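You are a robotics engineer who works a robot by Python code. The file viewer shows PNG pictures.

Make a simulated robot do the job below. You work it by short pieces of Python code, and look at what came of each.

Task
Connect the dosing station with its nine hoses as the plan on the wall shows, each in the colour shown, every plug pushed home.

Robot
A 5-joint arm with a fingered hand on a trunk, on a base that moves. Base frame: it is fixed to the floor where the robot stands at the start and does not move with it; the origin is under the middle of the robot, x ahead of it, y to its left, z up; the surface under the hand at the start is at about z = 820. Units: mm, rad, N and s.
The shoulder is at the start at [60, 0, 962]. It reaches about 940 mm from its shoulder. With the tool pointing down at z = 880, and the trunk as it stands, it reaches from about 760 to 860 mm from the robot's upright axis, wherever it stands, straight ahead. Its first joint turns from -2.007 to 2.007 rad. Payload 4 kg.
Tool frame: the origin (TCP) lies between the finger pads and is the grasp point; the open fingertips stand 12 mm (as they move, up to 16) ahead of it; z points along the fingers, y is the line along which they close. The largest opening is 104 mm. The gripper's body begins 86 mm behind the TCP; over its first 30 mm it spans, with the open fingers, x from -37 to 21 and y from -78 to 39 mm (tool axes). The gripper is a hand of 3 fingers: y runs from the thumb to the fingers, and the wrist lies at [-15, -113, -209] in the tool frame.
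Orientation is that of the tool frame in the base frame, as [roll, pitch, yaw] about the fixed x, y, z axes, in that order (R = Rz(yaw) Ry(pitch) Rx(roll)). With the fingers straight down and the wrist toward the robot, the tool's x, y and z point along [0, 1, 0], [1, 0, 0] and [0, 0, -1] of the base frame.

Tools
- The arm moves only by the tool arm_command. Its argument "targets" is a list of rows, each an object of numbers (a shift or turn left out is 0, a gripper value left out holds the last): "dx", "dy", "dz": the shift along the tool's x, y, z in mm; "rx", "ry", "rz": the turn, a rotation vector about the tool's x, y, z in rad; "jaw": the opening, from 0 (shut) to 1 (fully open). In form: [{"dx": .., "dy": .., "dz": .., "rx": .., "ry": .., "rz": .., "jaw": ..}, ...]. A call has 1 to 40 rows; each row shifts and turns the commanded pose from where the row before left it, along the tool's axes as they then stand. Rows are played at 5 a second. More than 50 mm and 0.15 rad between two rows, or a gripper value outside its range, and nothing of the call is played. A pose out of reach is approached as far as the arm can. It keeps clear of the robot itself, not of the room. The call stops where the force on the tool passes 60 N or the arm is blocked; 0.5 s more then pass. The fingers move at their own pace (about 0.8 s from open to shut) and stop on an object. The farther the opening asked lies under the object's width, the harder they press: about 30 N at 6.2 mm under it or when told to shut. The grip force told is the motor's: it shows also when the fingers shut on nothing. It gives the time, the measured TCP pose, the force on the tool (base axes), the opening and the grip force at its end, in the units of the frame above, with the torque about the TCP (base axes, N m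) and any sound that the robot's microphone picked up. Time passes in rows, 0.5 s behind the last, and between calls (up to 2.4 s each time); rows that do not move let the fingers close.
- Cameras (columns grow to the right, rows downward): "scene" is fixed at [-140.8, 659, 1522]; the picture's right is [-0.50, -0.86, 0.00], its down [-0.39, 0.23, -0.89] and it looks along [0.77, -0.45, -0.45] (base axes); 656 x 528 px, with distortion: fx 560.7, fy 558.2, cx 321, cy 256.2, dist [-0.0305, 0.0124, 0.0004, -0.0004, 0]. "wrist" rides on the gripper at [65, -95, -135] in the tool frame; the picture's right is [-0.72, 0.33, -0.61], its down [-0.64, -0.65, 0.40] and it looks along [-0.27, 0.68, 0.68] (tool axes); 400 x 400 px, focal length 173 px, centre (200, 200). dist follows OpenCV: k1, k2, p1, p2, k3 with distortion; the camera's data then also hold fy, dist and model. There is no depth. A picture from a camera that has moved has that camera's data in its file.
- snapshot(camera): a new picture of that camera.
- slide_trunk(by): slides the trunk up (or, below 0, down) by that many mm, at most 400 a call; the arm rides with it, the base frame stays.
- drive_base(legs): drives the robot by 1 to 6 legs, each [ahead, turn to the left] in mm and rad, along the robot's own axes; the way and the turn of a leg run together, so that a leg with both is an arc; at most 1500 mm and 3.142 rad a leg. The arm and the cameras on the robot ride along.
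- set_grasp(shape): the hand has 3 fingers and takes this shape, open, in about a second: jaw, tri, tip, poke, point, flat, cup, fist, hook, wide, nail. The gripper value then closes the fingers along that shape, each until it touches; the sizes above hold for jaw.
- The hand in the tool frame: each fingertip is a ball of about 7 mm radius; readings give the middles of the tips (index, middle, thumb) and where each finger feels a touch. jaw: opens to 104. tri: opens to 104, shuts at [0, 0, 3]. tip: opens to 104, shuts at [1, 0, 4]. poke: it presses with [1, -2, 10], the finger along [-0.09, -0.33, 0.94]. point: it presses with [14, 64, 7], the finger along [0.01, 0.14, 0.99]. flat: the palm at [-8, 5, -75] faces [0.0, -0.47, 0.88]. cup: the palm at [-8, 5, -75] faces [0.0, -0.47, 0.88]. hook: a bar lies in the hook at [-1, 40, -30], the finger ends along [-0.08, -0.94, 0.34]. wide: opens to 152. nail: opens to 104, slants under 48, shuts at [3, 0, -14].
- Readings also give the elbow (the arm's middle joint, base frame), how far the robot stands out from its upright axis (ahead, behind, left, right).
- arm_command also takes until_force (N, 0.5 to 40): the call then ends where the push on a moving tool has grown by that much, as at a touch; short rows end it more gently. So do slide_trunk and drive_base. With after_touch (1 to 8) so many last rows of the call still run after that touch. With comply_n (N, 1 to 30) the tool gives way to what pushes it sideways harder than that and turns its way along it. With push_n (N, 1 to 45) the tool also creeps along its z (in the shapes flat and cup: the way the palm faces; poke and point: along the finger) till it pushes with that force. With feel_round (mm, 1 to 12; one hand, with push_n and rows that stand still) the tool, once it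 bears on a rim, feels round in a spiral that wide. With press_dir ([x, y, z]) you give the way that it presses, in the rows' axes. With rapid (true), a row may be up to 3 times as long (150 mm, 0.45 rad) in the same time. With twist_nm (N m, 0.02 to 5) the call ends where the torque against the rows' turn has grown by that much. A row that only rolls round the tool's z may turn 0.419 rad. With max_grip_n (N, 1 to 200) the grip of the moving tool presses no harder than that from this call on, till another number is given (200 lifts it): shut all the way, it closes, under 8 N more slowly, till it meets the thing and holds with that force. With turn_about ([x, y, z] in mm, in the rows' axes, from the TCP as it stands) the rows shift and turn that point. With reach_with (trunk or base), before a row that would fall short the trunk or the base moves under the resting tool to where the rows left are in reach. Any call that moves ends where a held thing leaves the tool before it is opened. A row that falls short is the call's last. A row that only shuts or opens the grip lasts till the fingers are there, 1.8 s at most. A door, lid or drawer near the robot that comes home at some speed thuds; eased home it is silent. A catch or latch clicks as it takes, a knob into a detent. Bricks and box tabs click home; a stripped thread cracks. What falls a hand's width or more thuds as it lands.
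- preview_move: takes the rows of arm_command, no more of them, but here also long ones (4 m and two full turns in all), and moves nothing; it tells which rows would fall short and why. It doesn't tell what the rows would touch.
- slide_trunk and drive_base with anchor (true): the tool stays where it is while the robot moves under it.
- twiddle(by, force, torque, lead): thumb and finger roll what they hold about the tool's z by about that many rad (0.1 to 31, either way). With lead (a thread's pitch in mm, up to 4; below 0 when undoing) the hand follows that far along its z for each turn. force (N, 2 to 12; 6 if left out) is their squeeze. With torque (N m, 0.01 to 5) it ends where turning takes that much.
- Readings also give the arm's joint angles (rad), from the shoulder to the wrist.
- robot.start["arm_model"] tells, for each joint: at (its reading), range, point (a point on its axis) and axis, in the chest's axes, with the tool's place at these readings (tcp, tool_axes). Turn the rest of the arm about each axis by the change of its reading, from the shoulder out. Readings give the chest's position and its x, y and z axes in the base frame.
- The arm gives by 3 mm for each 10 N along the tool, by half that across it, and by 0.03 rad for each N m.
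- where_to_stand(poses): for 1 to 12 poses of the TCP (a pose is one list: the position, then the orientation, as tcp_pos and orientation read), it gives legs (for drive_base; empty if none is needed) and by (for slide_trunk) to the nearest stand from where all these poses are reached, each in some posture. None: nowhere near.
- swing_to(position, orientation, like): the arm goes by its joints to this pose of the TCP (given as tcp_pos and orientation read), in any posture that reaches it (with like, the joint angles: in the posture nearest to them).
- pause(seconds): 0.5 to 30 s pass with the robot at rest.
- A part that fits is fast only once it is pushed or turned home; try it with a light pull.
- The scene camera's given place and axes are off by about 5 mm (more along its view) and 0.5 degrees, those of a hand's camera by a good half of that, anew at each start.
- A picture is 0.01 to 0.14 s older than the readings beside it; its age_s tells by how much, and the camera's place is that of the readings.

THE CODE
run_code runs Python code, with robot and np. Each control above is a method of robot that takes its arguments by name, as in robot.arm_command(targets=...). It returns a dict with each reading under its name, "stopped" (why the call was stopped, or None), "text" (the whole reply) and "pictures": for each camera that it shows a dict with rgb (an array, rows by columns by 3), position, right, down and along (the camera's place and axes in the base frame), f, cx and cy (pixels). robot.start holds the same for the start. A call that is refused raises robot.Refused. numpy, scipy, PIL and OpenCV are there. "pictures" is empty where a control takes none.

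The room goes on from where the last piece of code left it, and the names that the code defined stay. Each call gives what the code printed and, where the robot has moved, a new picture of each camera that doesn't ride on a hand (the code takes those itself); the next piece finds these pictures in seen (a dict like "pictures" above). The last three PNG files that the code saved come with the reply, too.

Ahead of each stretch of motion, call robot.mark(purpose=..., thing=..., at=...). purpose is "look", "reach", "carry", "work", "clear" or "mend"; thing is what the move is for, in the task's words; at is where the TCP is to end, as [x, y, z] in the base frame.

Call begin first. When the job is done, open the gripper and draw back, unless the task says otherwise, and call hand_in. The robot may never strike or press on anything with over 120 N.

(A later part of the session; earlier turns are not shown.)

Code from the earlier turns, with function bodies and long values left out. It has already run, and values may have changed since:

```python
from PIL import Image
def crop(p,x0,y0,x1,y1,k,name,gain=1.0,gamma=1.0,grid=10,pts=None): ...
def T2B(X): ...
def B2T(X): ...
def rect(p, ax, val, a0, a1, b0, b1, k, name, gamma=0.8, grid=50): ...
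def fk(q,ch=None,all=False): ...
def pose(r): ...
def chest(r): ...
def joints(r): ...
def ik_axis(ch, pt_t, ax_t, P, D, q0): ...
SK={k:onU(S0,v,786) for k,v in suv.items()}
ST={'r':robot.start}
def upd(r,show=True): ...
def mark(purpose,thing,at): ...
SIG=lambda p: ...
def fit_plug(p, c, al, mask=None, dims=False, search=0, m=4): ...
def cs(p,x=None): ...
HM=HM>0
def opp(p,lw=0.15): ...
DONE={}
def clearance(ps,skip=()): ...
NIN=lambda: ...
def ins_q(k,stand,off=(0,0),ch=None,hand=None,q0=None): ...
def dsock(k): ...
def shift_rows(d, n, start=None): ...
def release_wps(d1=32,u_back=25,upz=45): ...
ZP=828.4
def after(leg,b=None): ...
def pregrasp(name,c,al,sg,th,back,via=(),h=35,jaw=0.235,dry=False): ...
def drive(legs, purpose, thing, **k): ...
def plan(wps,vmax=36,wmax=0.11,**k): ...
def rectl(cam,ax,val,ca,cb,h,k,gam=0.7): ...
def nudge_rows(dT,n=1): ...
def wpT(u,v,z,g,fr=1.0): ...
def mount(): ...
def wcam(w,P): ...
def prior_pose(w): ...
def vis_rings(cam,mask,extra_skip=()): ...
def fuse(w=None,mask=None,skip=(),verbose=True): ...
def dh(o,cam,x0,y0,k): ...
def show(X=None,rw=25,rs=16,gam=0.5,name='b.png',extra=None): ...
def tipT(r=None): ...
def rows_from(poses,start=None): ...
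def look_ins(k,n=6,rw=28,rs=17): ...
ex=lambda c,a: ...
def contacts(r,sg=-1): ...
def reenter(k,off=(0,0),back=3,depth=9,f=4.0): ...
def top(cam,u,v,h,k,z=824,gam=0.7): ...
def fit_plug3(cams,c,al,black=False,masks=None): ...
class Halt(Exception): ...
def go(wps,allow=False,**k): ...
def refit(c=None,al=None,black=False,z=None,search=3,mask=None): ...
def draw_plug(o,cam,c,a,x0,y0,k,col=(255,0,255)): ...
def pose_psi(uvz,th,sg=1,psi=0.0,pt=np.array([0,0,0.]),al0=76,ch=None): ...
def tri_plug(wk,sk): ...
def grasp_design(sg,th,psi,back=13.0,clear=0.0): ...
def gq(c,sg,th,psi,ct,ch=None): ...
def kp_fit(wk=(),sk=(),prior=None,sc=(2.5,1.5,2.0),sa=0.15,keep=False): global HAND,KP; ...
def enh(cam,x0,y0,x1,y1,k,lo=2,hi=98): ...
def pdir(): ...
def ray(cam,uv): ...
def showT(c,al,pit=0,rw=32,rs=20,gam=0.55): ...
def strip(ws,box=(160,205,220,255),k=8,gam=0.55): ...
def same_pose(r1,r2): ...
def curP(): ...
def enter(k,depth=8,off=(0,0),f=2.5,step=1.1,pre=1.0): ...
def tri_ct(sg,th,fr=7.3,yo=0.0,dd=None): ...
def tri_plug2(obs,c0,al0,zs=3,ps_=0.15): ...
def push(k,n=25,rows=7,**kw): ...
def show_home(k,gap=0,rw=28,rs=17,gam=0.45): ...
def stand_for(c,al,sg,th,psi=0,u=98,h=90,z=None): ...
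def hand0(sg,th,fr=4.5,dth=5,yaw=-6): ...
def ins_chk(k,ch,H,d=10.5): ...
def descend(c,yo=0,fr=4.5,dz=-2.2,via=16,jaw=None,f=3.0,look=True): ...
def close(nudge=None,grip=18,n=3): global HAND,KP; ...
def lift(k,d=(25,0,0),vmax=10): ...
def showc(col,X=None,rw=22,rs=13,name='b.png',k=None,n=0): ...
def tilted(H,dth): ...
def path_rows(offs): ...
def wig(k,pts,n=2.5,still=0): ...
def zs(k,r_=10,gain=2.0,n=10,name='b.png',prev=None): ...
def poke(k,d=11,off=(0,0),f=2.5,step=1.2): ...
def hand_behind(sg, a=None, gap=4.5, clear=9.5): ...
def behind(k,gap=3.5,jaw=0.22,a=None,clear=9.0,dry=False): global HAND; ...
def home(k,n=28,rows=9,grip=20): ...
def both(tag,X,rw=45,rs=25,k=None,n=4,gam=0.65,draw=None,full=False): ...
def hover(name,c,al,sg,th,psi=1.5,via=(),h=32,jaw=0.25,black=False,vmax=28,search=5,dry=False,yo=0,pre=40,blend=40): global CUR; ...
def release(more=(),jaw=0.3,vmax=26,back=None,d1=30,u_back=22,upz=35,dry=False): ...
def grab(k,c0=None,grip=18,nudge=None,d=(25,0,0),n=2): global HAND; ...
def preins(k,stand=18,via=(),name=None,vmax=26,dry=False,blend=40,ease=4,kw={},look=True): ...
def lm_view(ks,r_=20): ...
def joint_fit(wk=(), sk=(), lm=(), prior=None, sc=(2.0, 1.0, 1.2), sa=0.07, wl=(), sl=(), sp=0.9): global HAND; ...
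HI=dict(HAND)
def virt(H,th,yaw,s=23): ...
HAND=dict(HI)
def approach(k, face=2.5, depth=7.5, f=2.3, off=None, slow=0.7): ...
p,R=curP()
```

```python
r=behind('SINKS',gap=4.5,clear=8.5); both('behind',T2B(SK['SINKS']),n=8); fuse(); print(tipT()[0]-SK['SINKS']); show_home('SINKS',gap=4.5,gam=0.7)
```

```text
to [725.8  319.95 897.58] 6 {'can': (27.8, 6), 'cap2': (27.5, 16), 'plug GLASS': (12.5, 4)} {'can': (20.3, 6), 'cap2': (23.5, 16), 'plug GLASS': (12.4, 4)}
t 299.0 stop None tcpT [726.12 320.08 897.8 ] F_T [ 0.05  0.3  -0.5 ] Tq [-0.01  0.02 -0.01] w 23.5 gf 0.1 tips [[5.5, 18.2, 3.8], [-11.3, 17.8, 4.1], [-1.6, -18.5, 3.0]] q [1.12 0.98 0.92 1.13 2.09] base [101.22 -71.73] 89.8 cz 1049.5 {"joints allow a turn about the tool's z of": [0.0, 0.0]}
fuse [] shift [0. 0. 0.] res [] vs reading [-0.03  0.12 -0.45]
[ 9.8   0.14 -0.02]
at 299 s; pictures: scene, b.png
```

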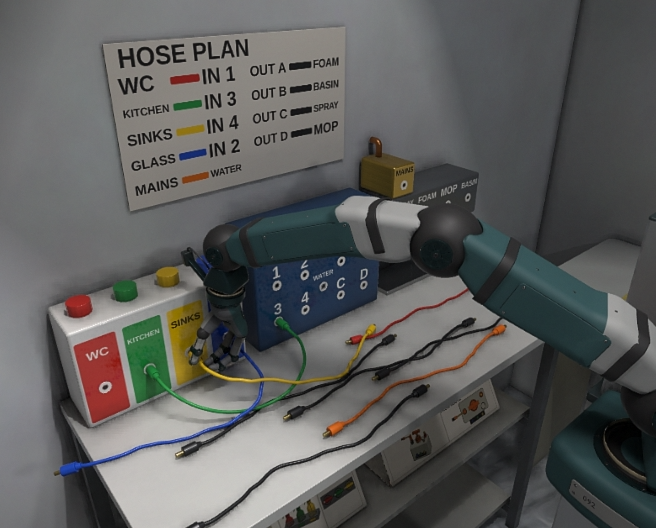

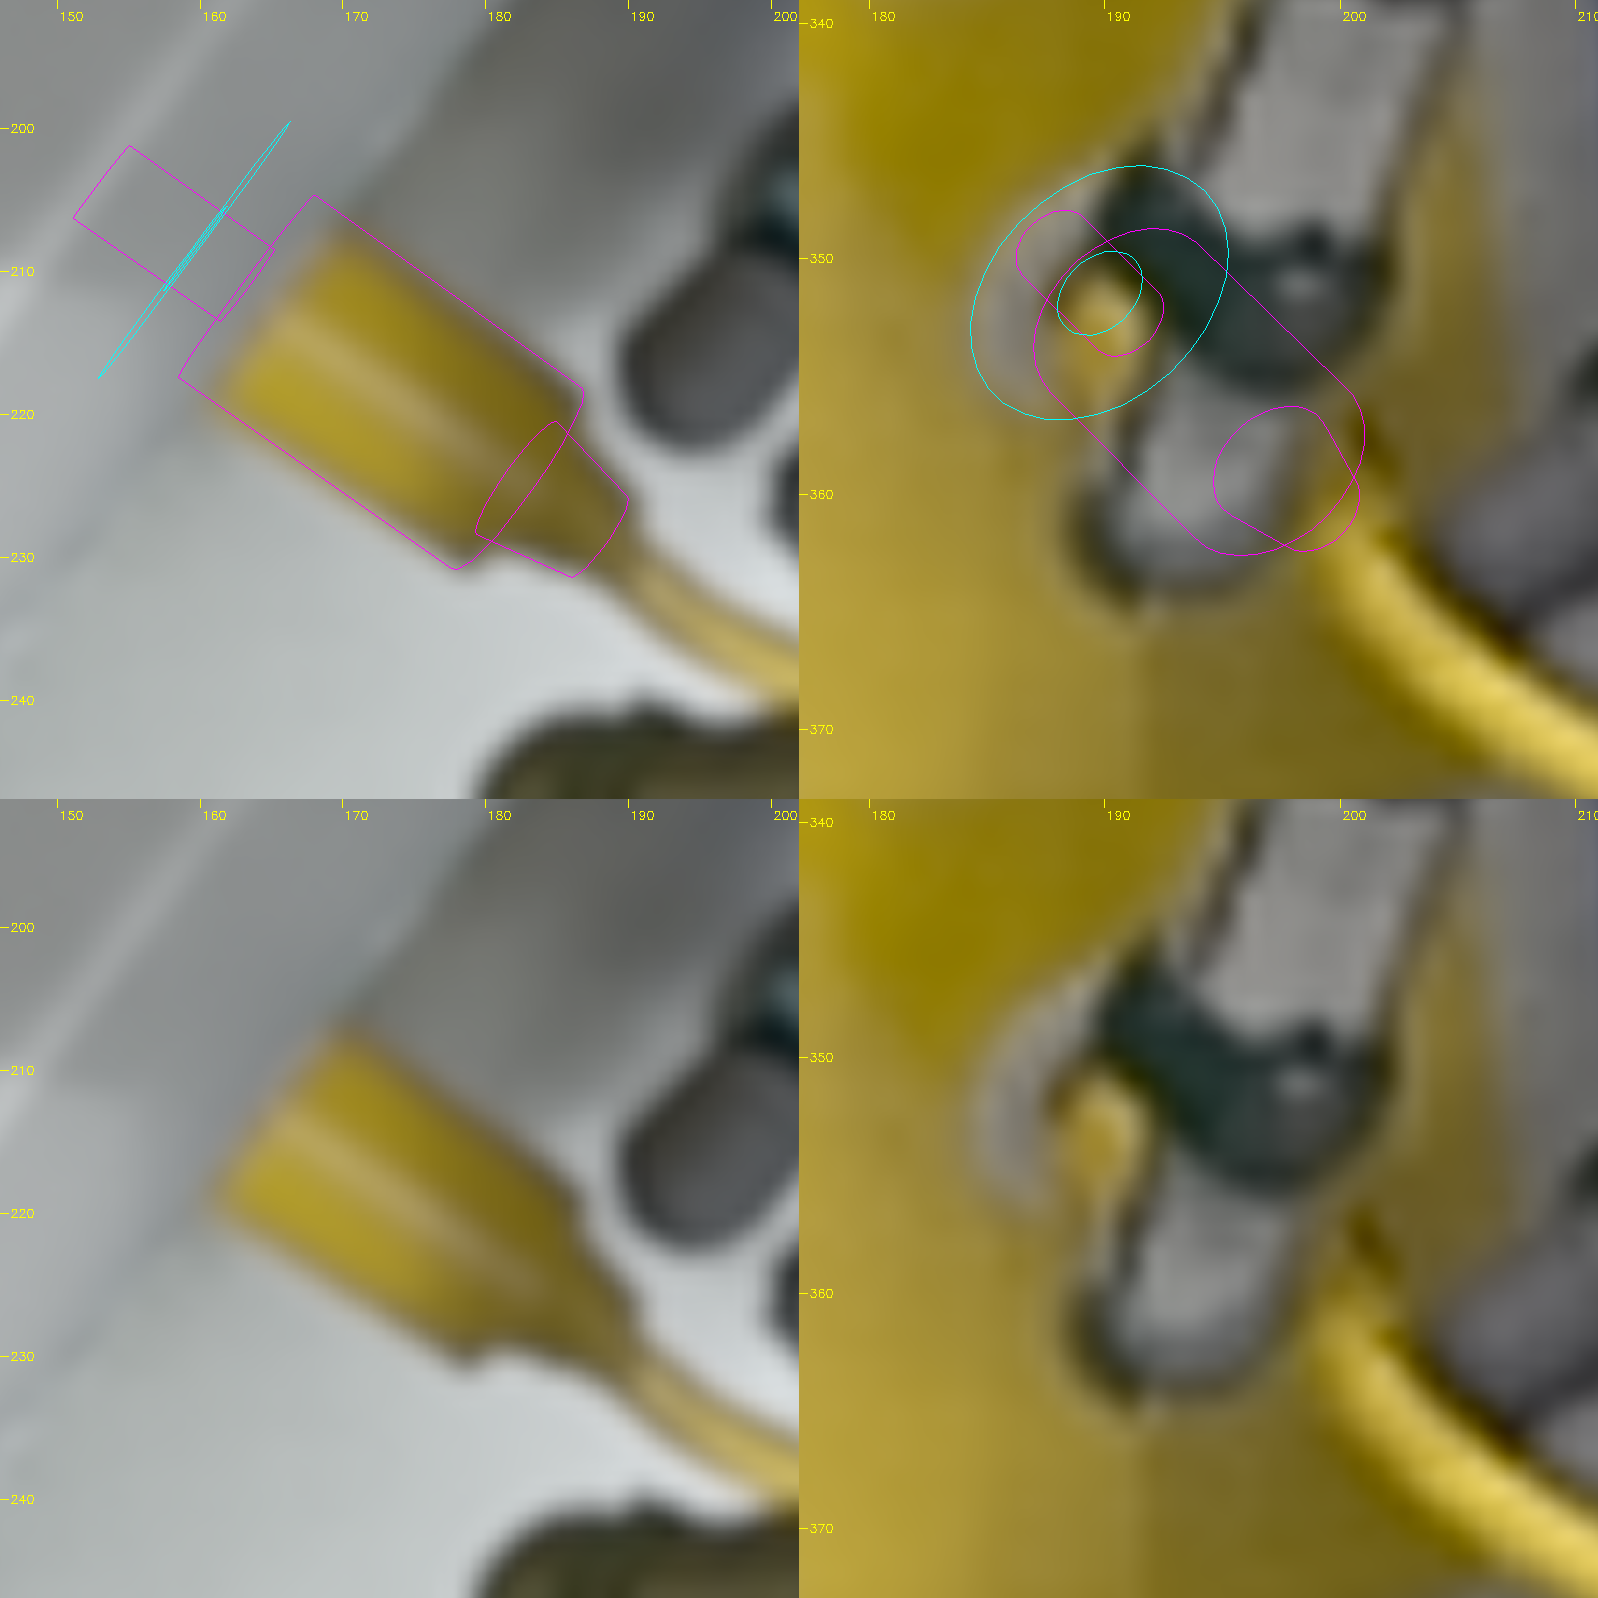

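```python
r=home('SINKS',rows=7); both('pushed',T2B(SK['SINKS']),n=6); fuse(); print(tipT()[0]-SK['SINKS']); show_home('SINKS',gap=0,gam=0.7)
```

```text
t 302.8 stop None tcpT [734.68 319.87 896.5 ] F_T [-26.19  -2.52   0.6 ] Tq [-0.01  0.21  0.  ] w 0.1 gf 19.3 tips [[2.5, 9.9, 4.5], [-14.6, 5.6, 6.2], [-4.6, -8.7, 4.5]] q [1.13 1.04 0.81 1.19 2.08] base [101.22 -71.73] 89.8 cz 1050.0 {'mean force': [-25.43, -6.79, 0.01], 'touch': [[6.0, 8.3, 5.0], None, [-2.0, -3.0, 4.9]], "joints allow a turn about the tool's z of": [0.0, 0.0]}
HEARD None
fuse [] shift [0. 0. 0.] res [] vs reading [-0.23 -0.59 -0.48]
[18.14 -0.59 -1.91]
at 303 s; pictures: scene, b.png
```

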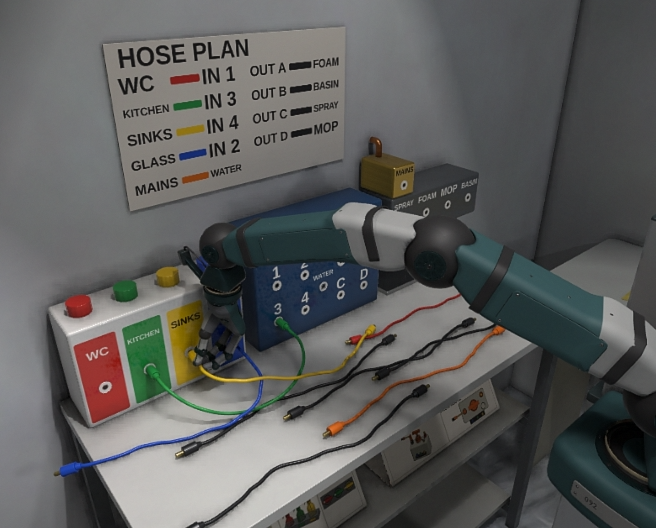

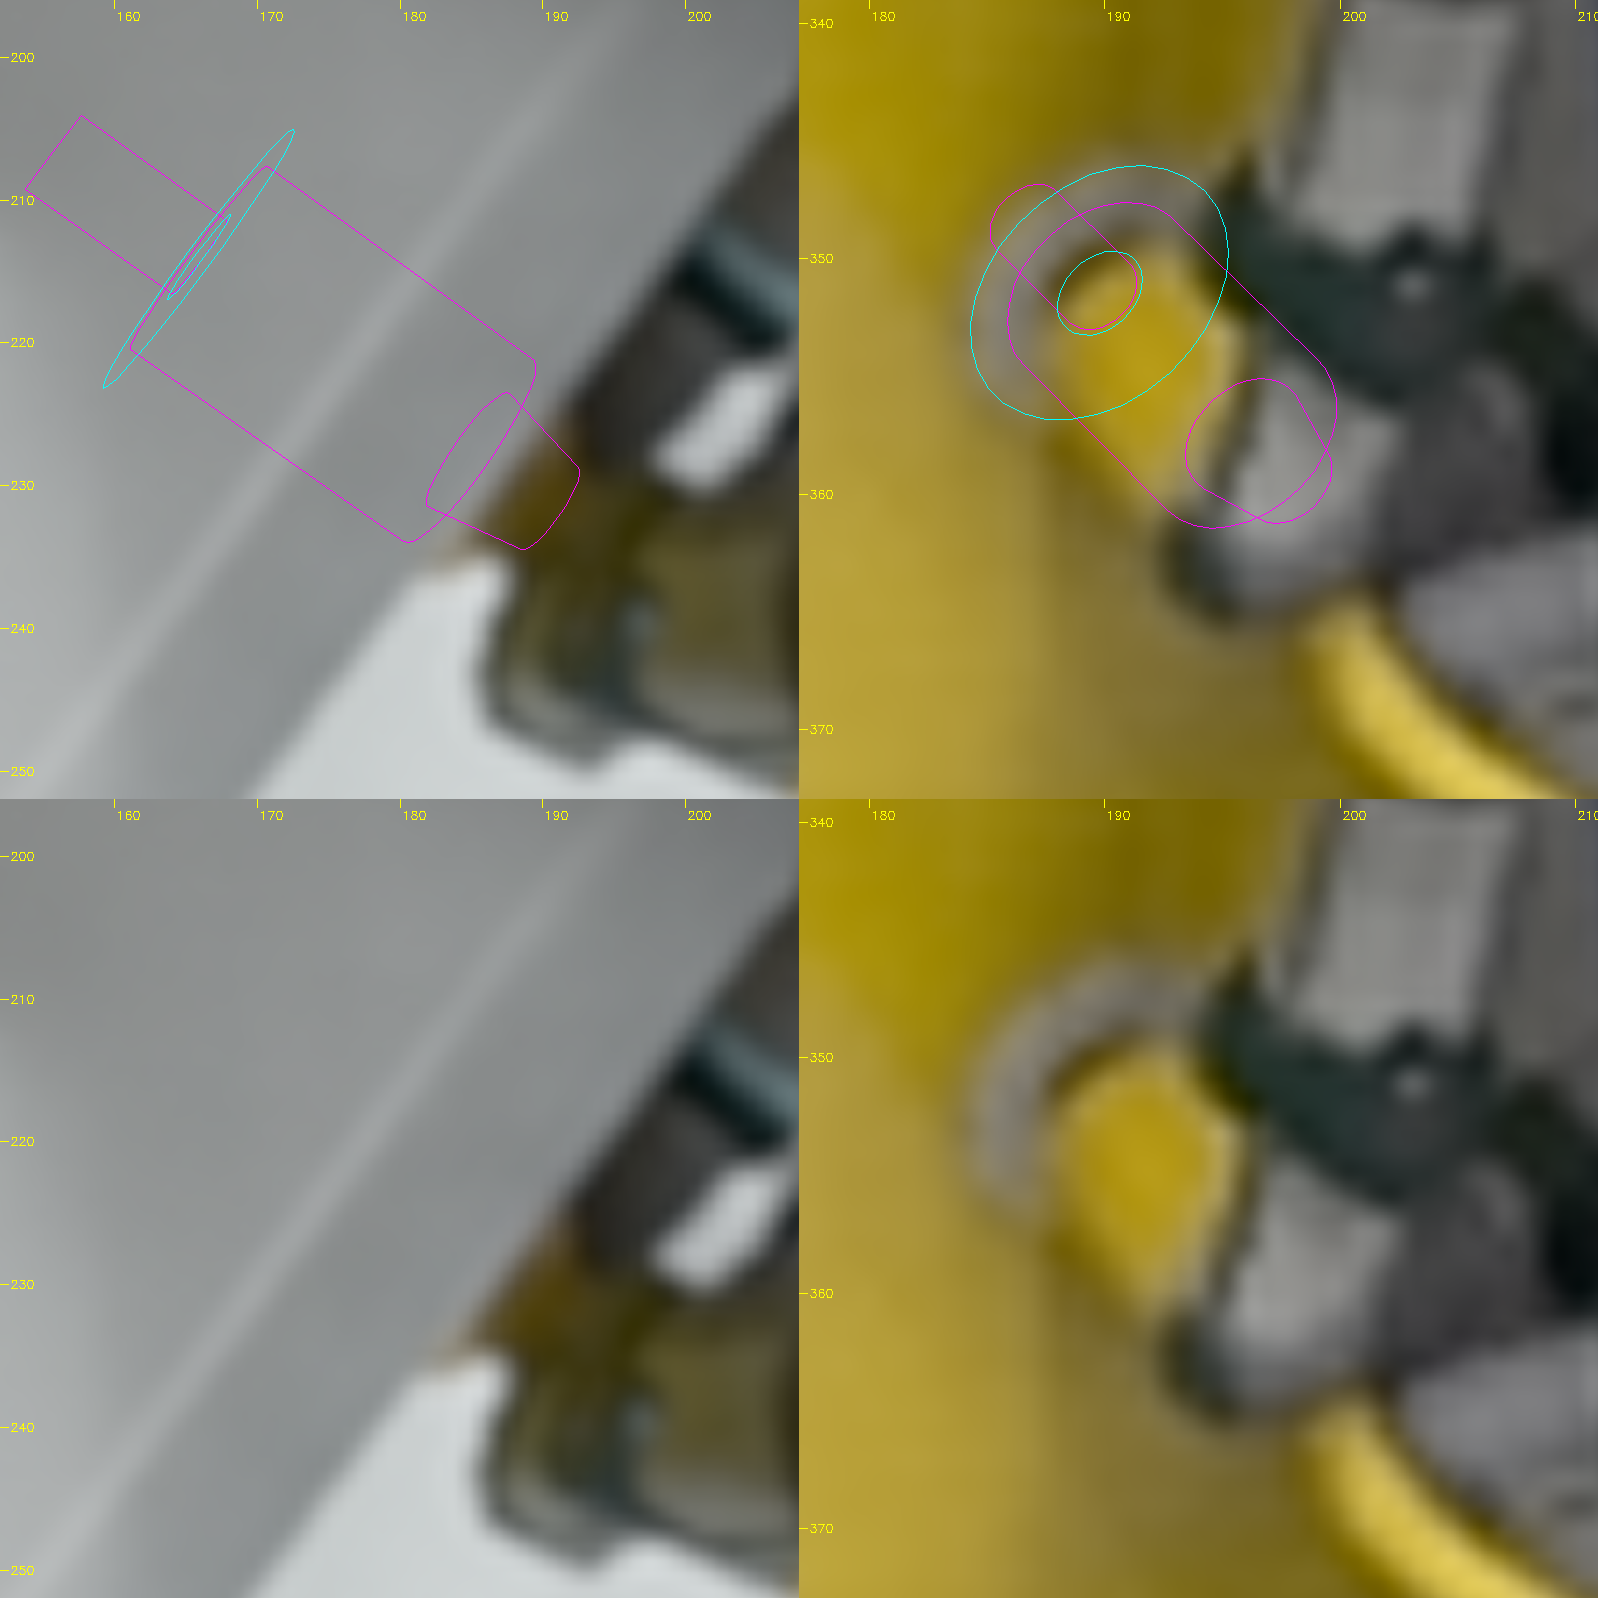

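```python
mark('work','push the plug home in SINKS',pose(ST['r'])[0]+NIN()*5)
r=upd(robot.arm_command(targets=path_rows([(-0.7,0.4)])+[{}]*5,push_n=35,press_dir=pdir())); print('HEARD',r.get('heard'))
both('pushed',T2B(SK['SINKS']),n=6); fuse(); print(tipT()[0]-SK['SINKS']); show_home('SINKS',gap=0,gam=0.7)
```

```text
t 304.2 stop None tcpT [736.32 319.31 896.5 ] F_T [-34.47  -3.67  -0.4 ] Tq [ 0.01  0.27 -0.05] w 0.1 gf 19.7 tips [[2.5, 9.9, 4.5], [-14.6, 5.6, 6.2], [-5.3, -7.4, 4.3]] q [1.13 1.06 0.78 1.21 2.08] base [101.22 -71.73] 89.8 cz 1049.3 {'mean force': [-31.17, -8.3, 0.04], 'touch': [[6.1, 7.9, 4.8], None, [-2.5, -3.4, 4.8]], "joints allow a turn about the tool's z of": [0.0, 0.0]}
HEARD None
fuse [] shift [0. 0. 0.] res [] vs reading [ 0.06 -0.66 -0.1 ]
[20.04 -1.14 -1.82]
at 304 s; pictures: scene, b.png
```

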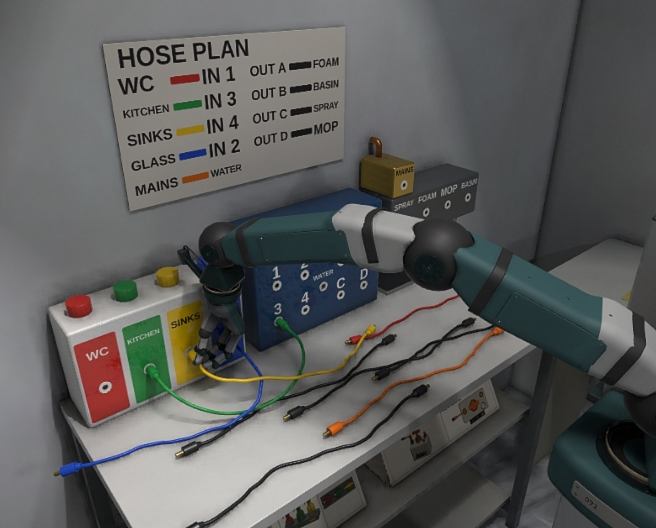

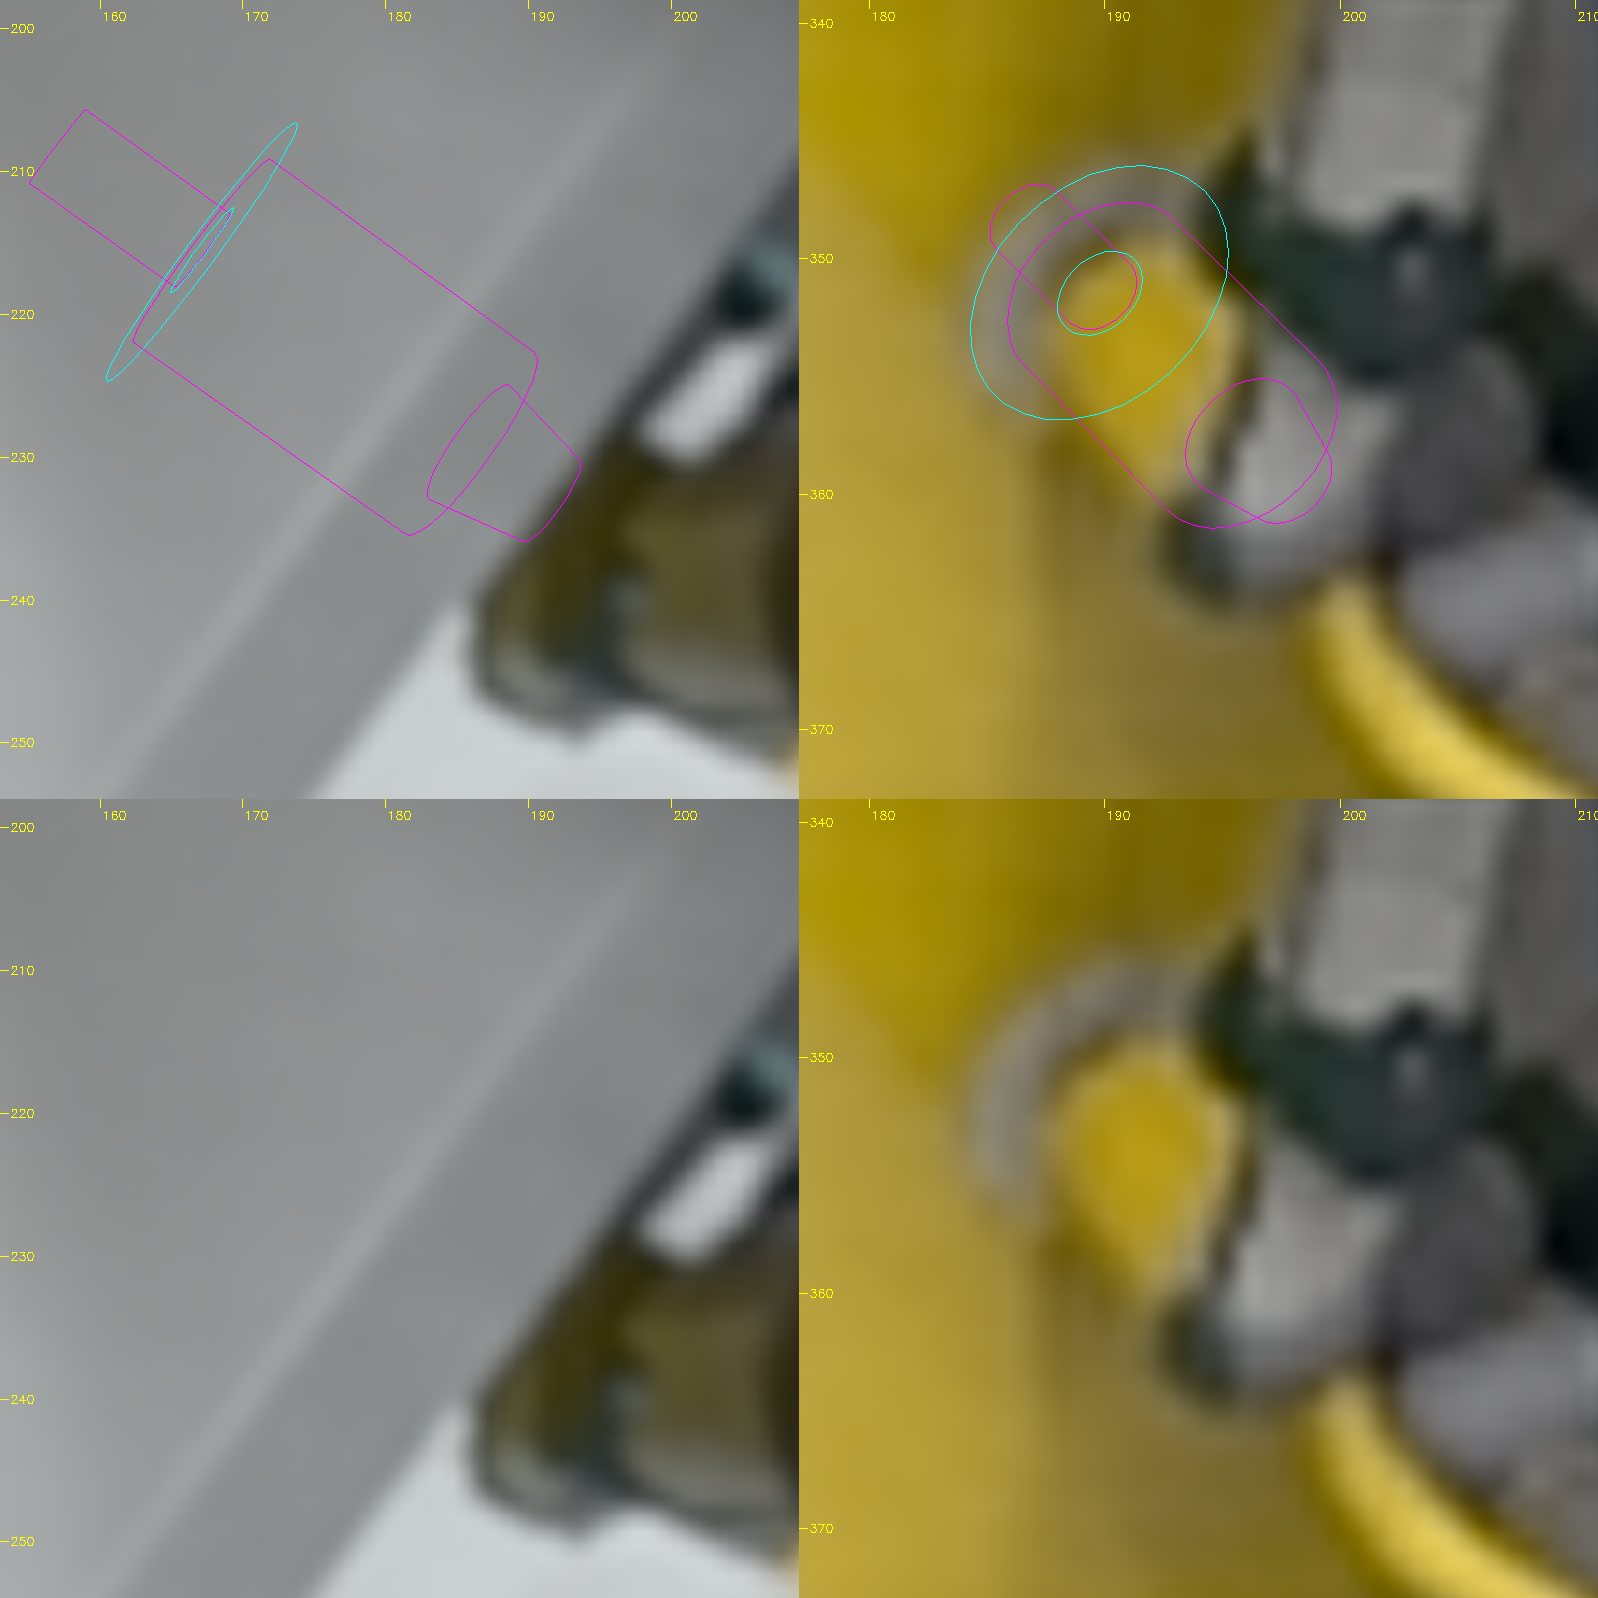

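```python
r=upd(robot.arm_command(targets=path_rows([(0.6,0.8),(1.2,1.6),(1.7,2.3)])+[{}]*3,push_n=32,press_dir=pdir())); print('HEARD',r.get('heard'))
both('pushed',T2B(SK['SINKS']),n=6); fuse(); print(tipT()[0]-SK['SINKS']); show_home('SINKS',gap=0,gam=0.7)
```

```text
t 305.6 stop None tcpT [738.96 319.41 900.1 ] F_T [-31.3   -6.08   0.5 ] Tq [-0.01  0.3  -0.03] w 0.1 gf 20.2 tips [[2.5, 9.9, 4.5], [-14.6, 5.6, 6.2], [-5.3, -7.4, 4.3]] q [1.13 1.08 0.74 1.23 2.08] base [101.2  -71.83] 89.8 cz 1049.3 {'mean force': [-27.38, -9.94, 0.22], 'touch': [[6.3, 7.8, 4.4], None, [-2.1, -2.9, 5.1]], "joints allow a turn about the tool's z of": [0.0, 0.0], 'heard': 'snap'}
HEARD snap
fuse [] shift [0. 0. 0.] res [] vs reading [ 0.6  -0.68 -0.82]
[23.24 -1.19  1.1 ]
at 306 s; pictures: scene, b.png
```

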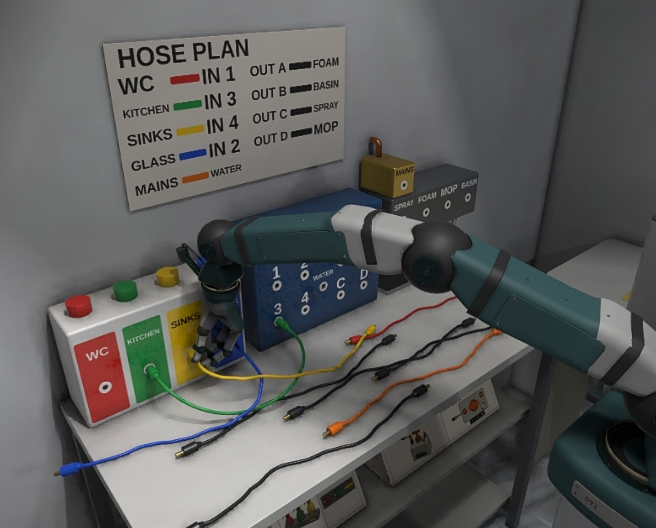

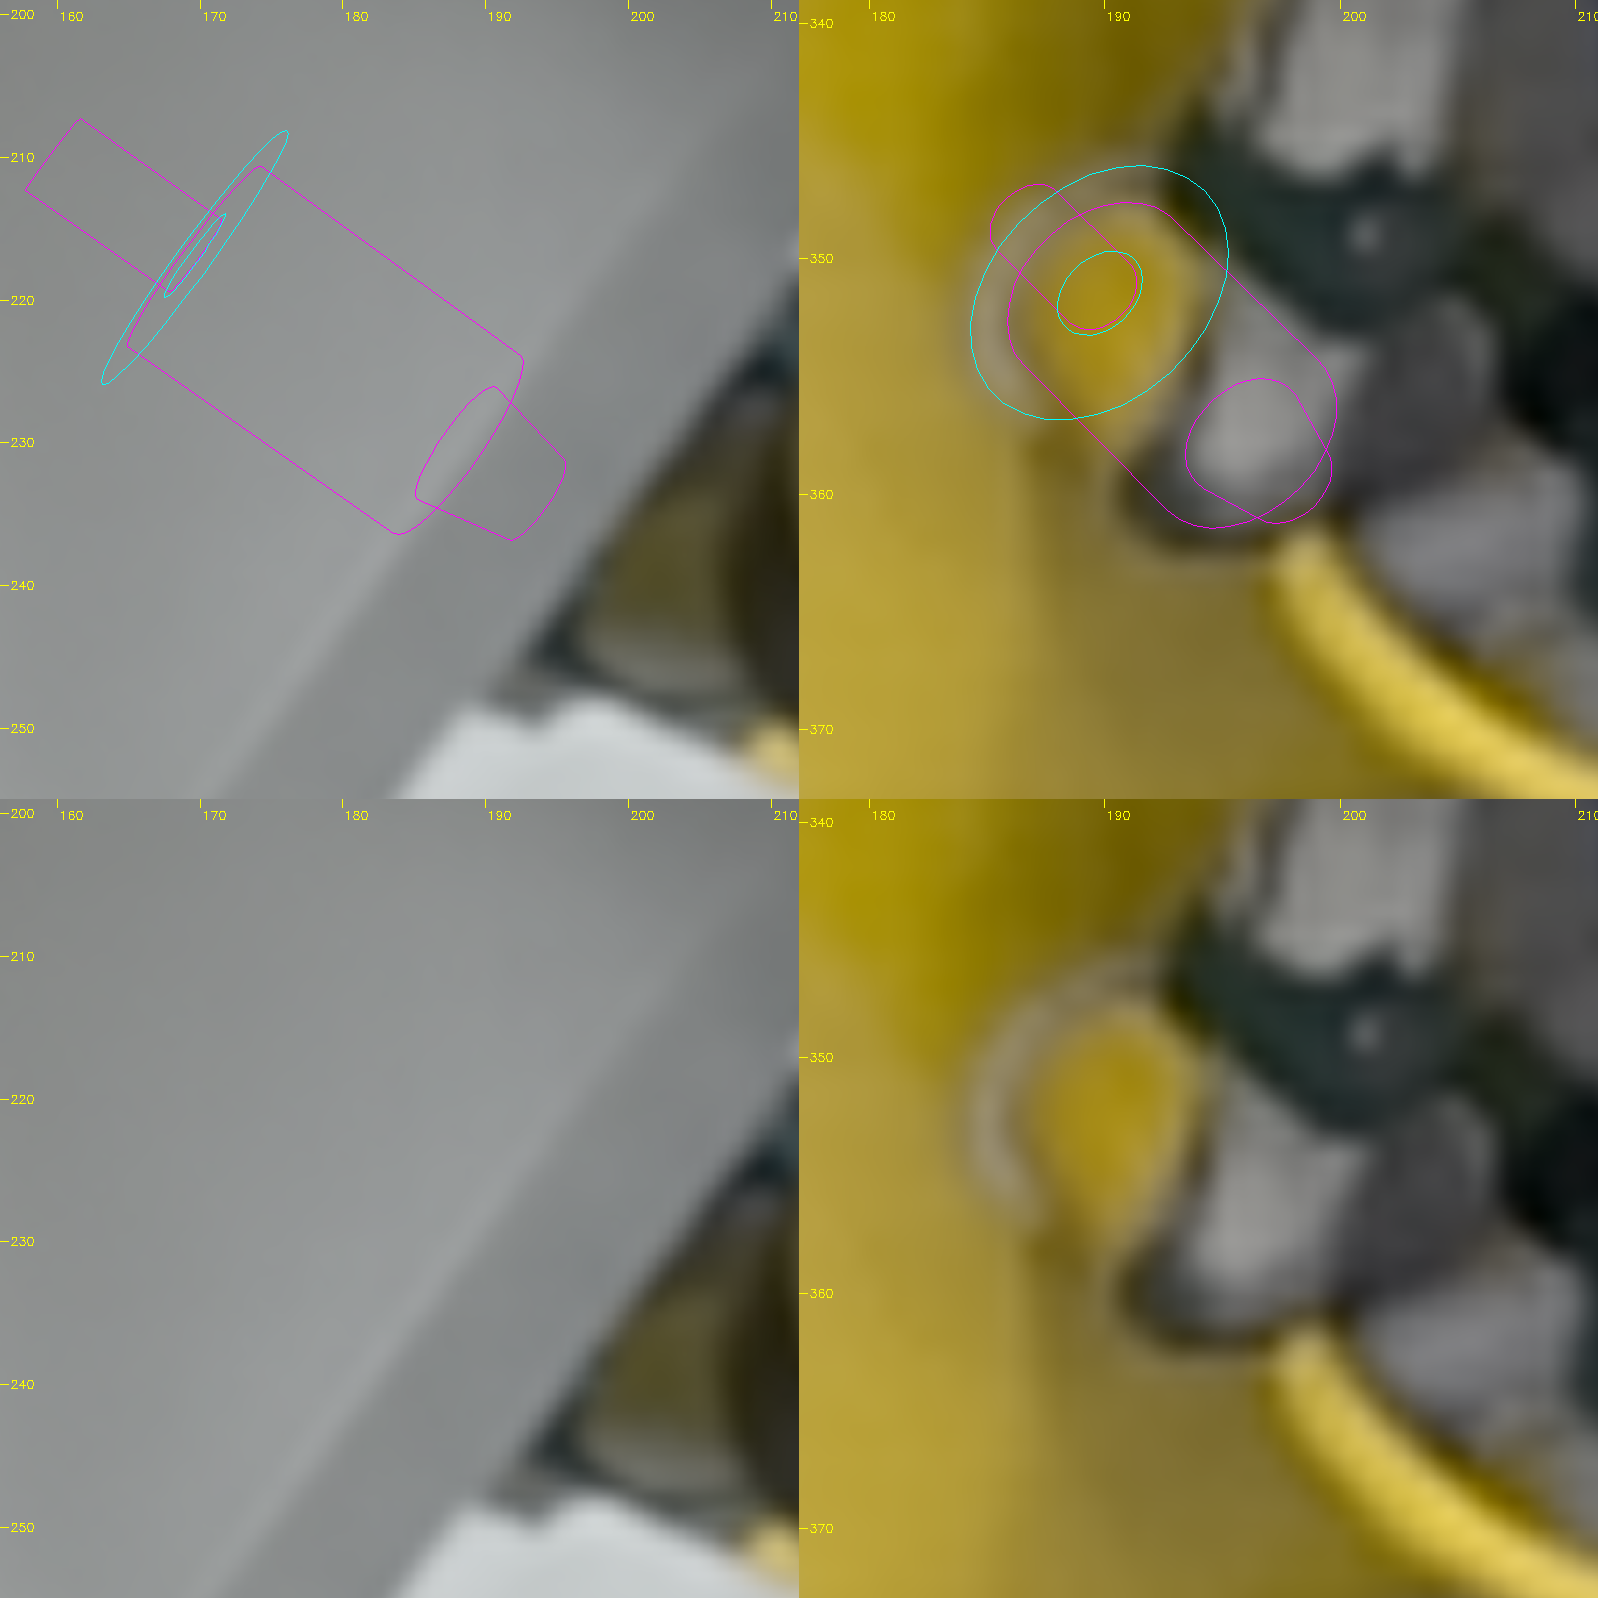

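```python
DONE['SINKS']='yellow'
def hand_behind(sg,a=None,gap=4.5,clear=9.5):
    p,R=curP(); a=R.T@NIN() if a is None else a; f=np.array([-11.2,1.2,4.0]) if sg<0 else np.array([6.0,1.5,4.0])
    return dict(c=f+a*(12+clear),a=a)
r=release(jaw=0.24,d1=20,u_back=30,upz=45)
both('after',T2B([690,-70,828]),n=8,full=True); fuse(mask=HM)
s=cs(ST['S']); rect(s,2,826,-160,60,600,760,6,'b.png',gamma=0.7,grid=20);
print(fit_plug(opp(s),[695,-65,ZP],-55,search=6)[:2],fit_plug(opp(s),[683,-15,ZP],85,search=6)[:2])
```

```text
{} 8 [708.93 306.43 959.22]
t 307.6 stop None tcpT [706.43 307.95 959.1 ] F_T [ 0.24  0.27 -0.8 ] Tq [ 0.02 -0.01 -0.01] w 26.3 gf 0.1 tips [[5.7, 20.3, 3.9], [-9.4, 19.9, 4.5], [-0.2, -21.4, 2.7]] q [1.12 0.83 1.02 1.17 2.09] base [101.22 -71.73] 89.8 cz 1049.0 {"joints allow a turn about the tool's z of": [0.0, 0.0]}
fuse [] shift [0. 0. 0.] res [] vs reading [-0.09  0.17 -0.44]
(array([688.67, -70.83, 828.4 ]), np.float64(-54.352260243979146)) (array([674.92, -24.86, 828.4 ]), np.float64(89.39154551379261))
at 308 s; pictures: scene, a.png, b.png
```

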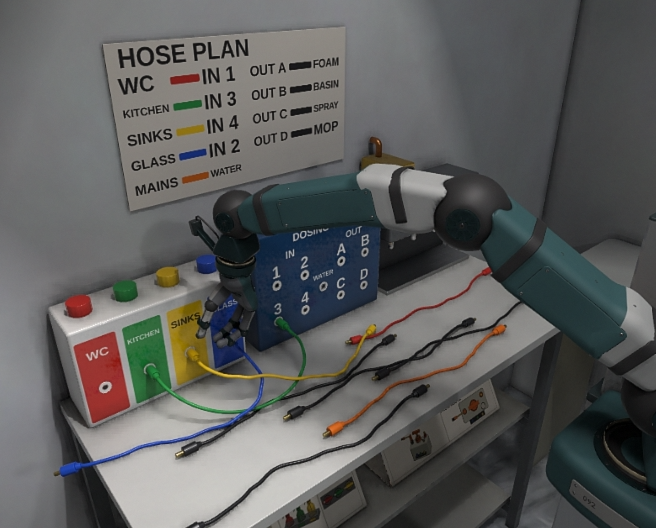

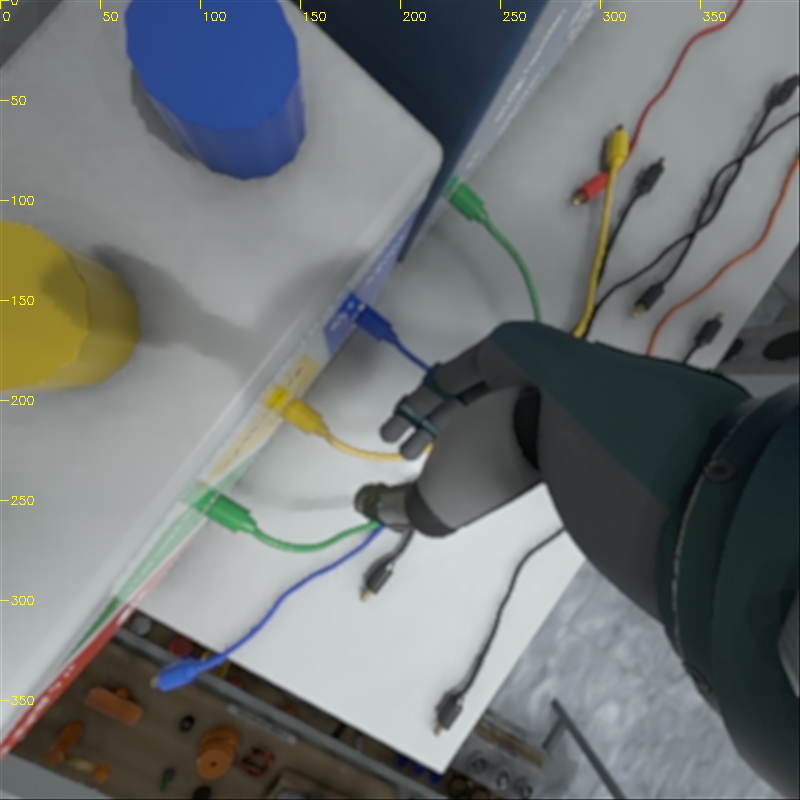

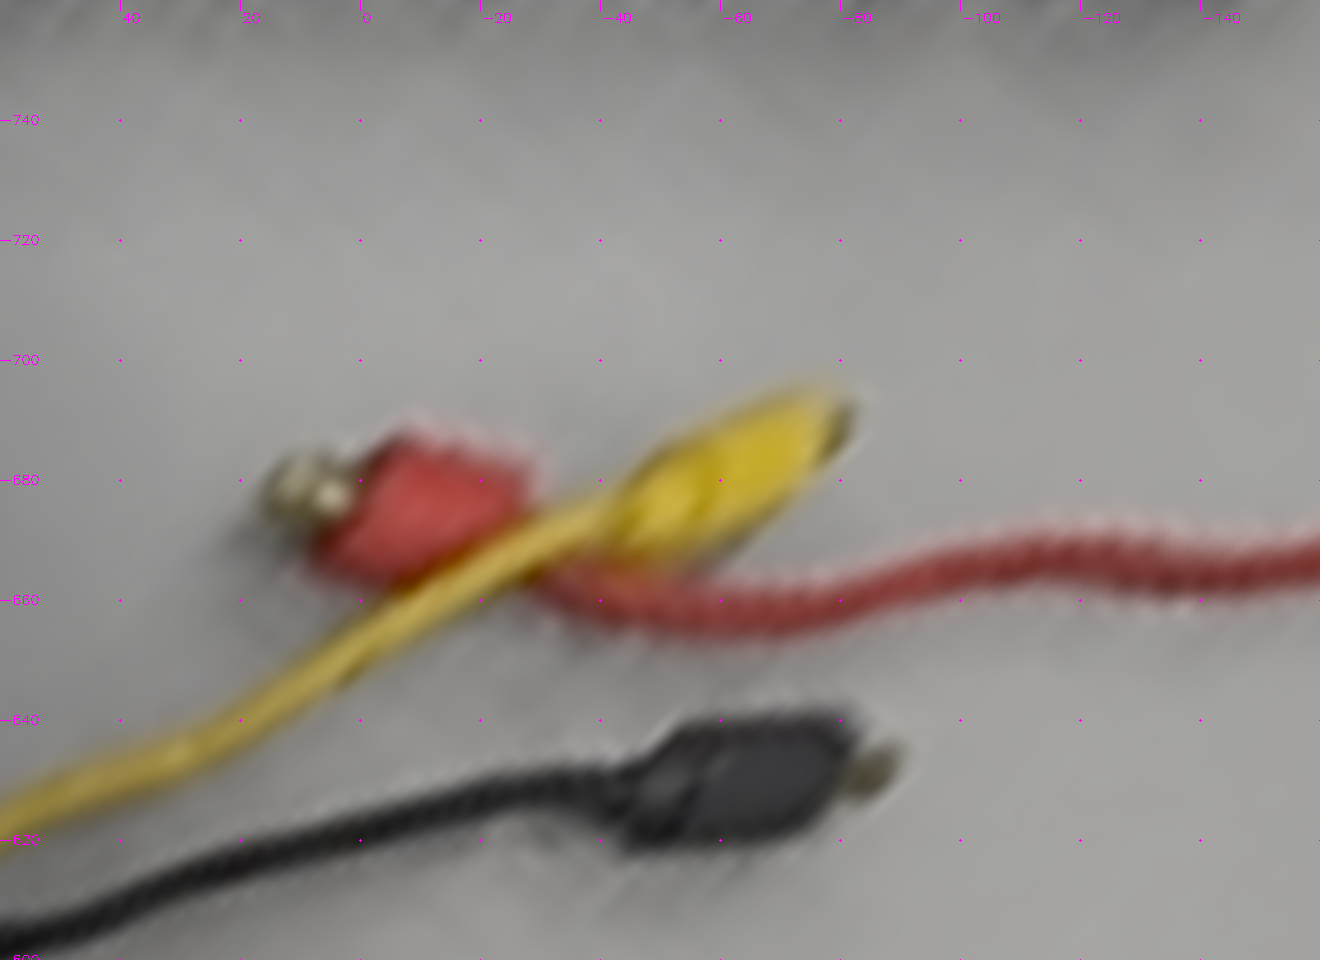

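```python
w=wcam(ST['W'],curP()); o1=crop(w,275,50,335,115,13,None,gamma=0.7,grid=5); o2=crop(s,340,316,384,350,24,None,gamma=0.7,grid=5)
Image.fromarray(np.hstack([o1[:815],o2[:815]])).save('b.png')
```

```text
at 308 s; pictures: b.png
```

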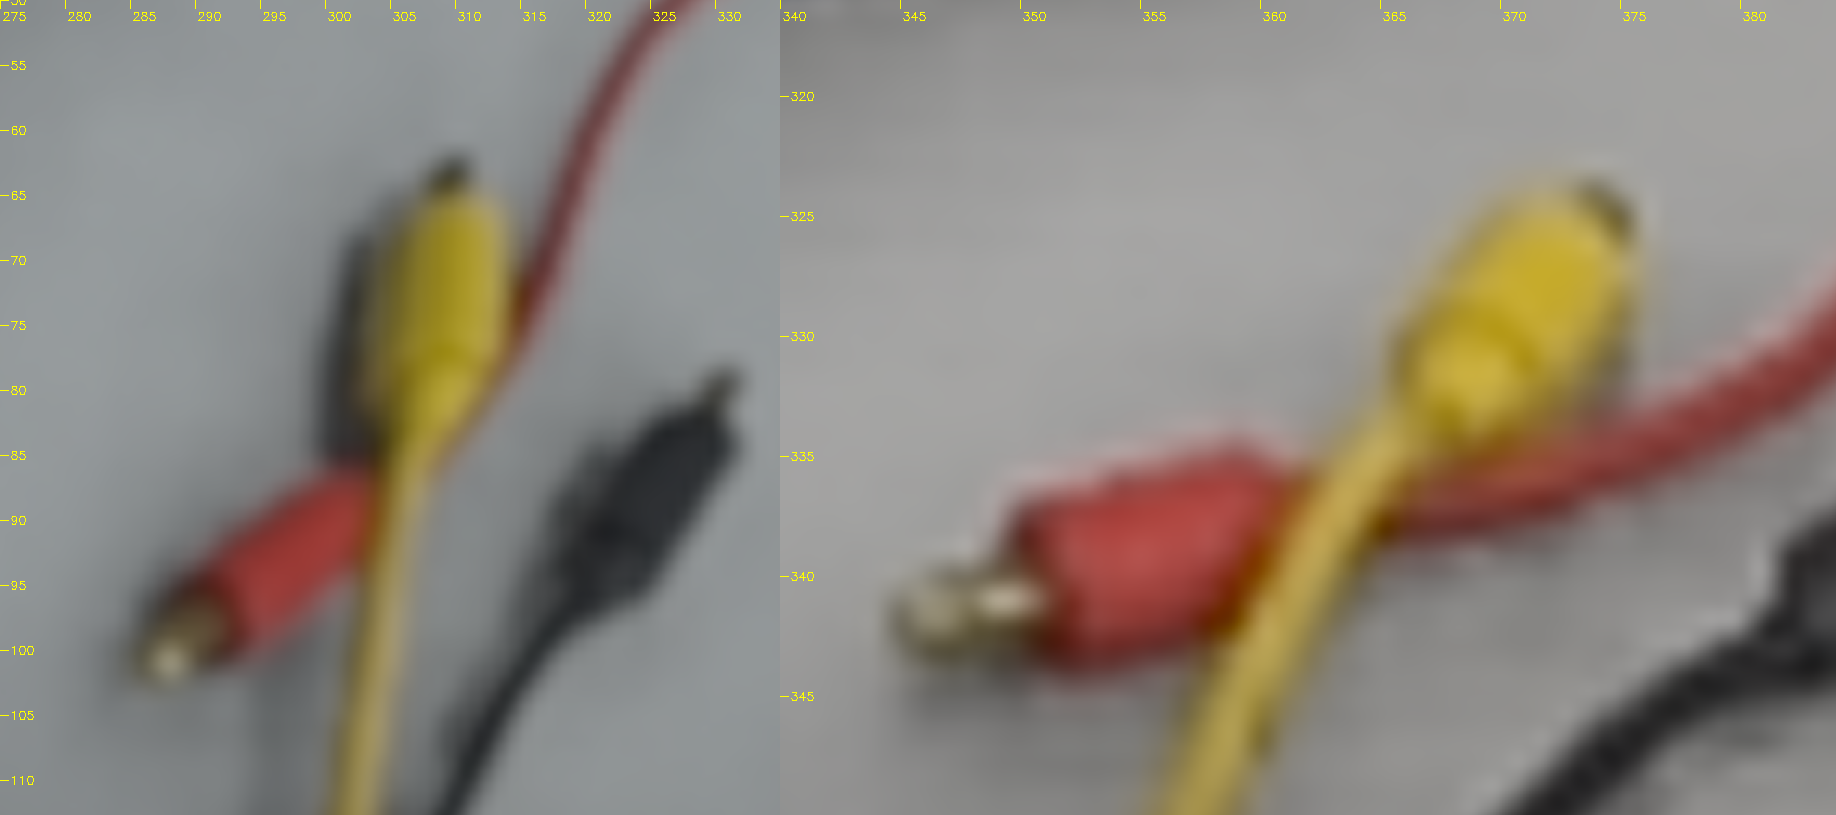

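```python
wy=[(22.5,(309.6,63.8),0.8),(11.5,(309.6,68.7),1.0),(-11.5,(308.3,80.0),0.9),(-19,(307.2,84.5),0.8)]
sy=[(22.5,(374.0,325.2),0.6),(11.5,(372.3,327.2),0.7),(-11.5,(368.8,331.5),0.5),(-19,(367.0,333.5),0.6)]
YR=tri_plug2([(w,wy),(s,sy)],[680,-62,ZP],-62,zs=15,ps_=0.5)
RL=tri_plug2([(w,[(22,(287.8,101),0.7),(11.5,(291.5,97.5),0.8)]),(s,[(22,(346.3,341.7),0.5),(11.5,(351.2,340.6),0.6),(-11.5,(360,337.7),0.8)])],[675,-15,ZP],75,zs=5,ps_=0.2)
BK=tri_plug2([(w,[(22,(330.5,80),0.7),(-19,(319.3,97),0.8),(0,(325,89),0.8)])],[627,-60,ZP],-90,zs=0.01,ps_=0.001)
```

```text
plug [673.09 -51.99 832.33] [-64.01  -5.46] [ 0.9 -0.2  0.   0.2 -0.1 -0.2  0.7 -1.3 -0.4  0.2 -0.3  0.4 -0.7  1.1  0.4  0.2  0.3 -0.2]
plug [670.68  -6.49 829.32] [77.99  0.74] [ 0.1 -0.3  0.1  0.   0.3  0.3 -0.7 -0.1  0.2  0.1  0.2  0.1]
plug [627.79 -59.51 828.4 ] [-87.15   0.  ] [-0.3  0.5  0.7 -0.6 -0.4  0.   0.   0. ]
at 308 s; pictures: none, as the robot has not moved
```

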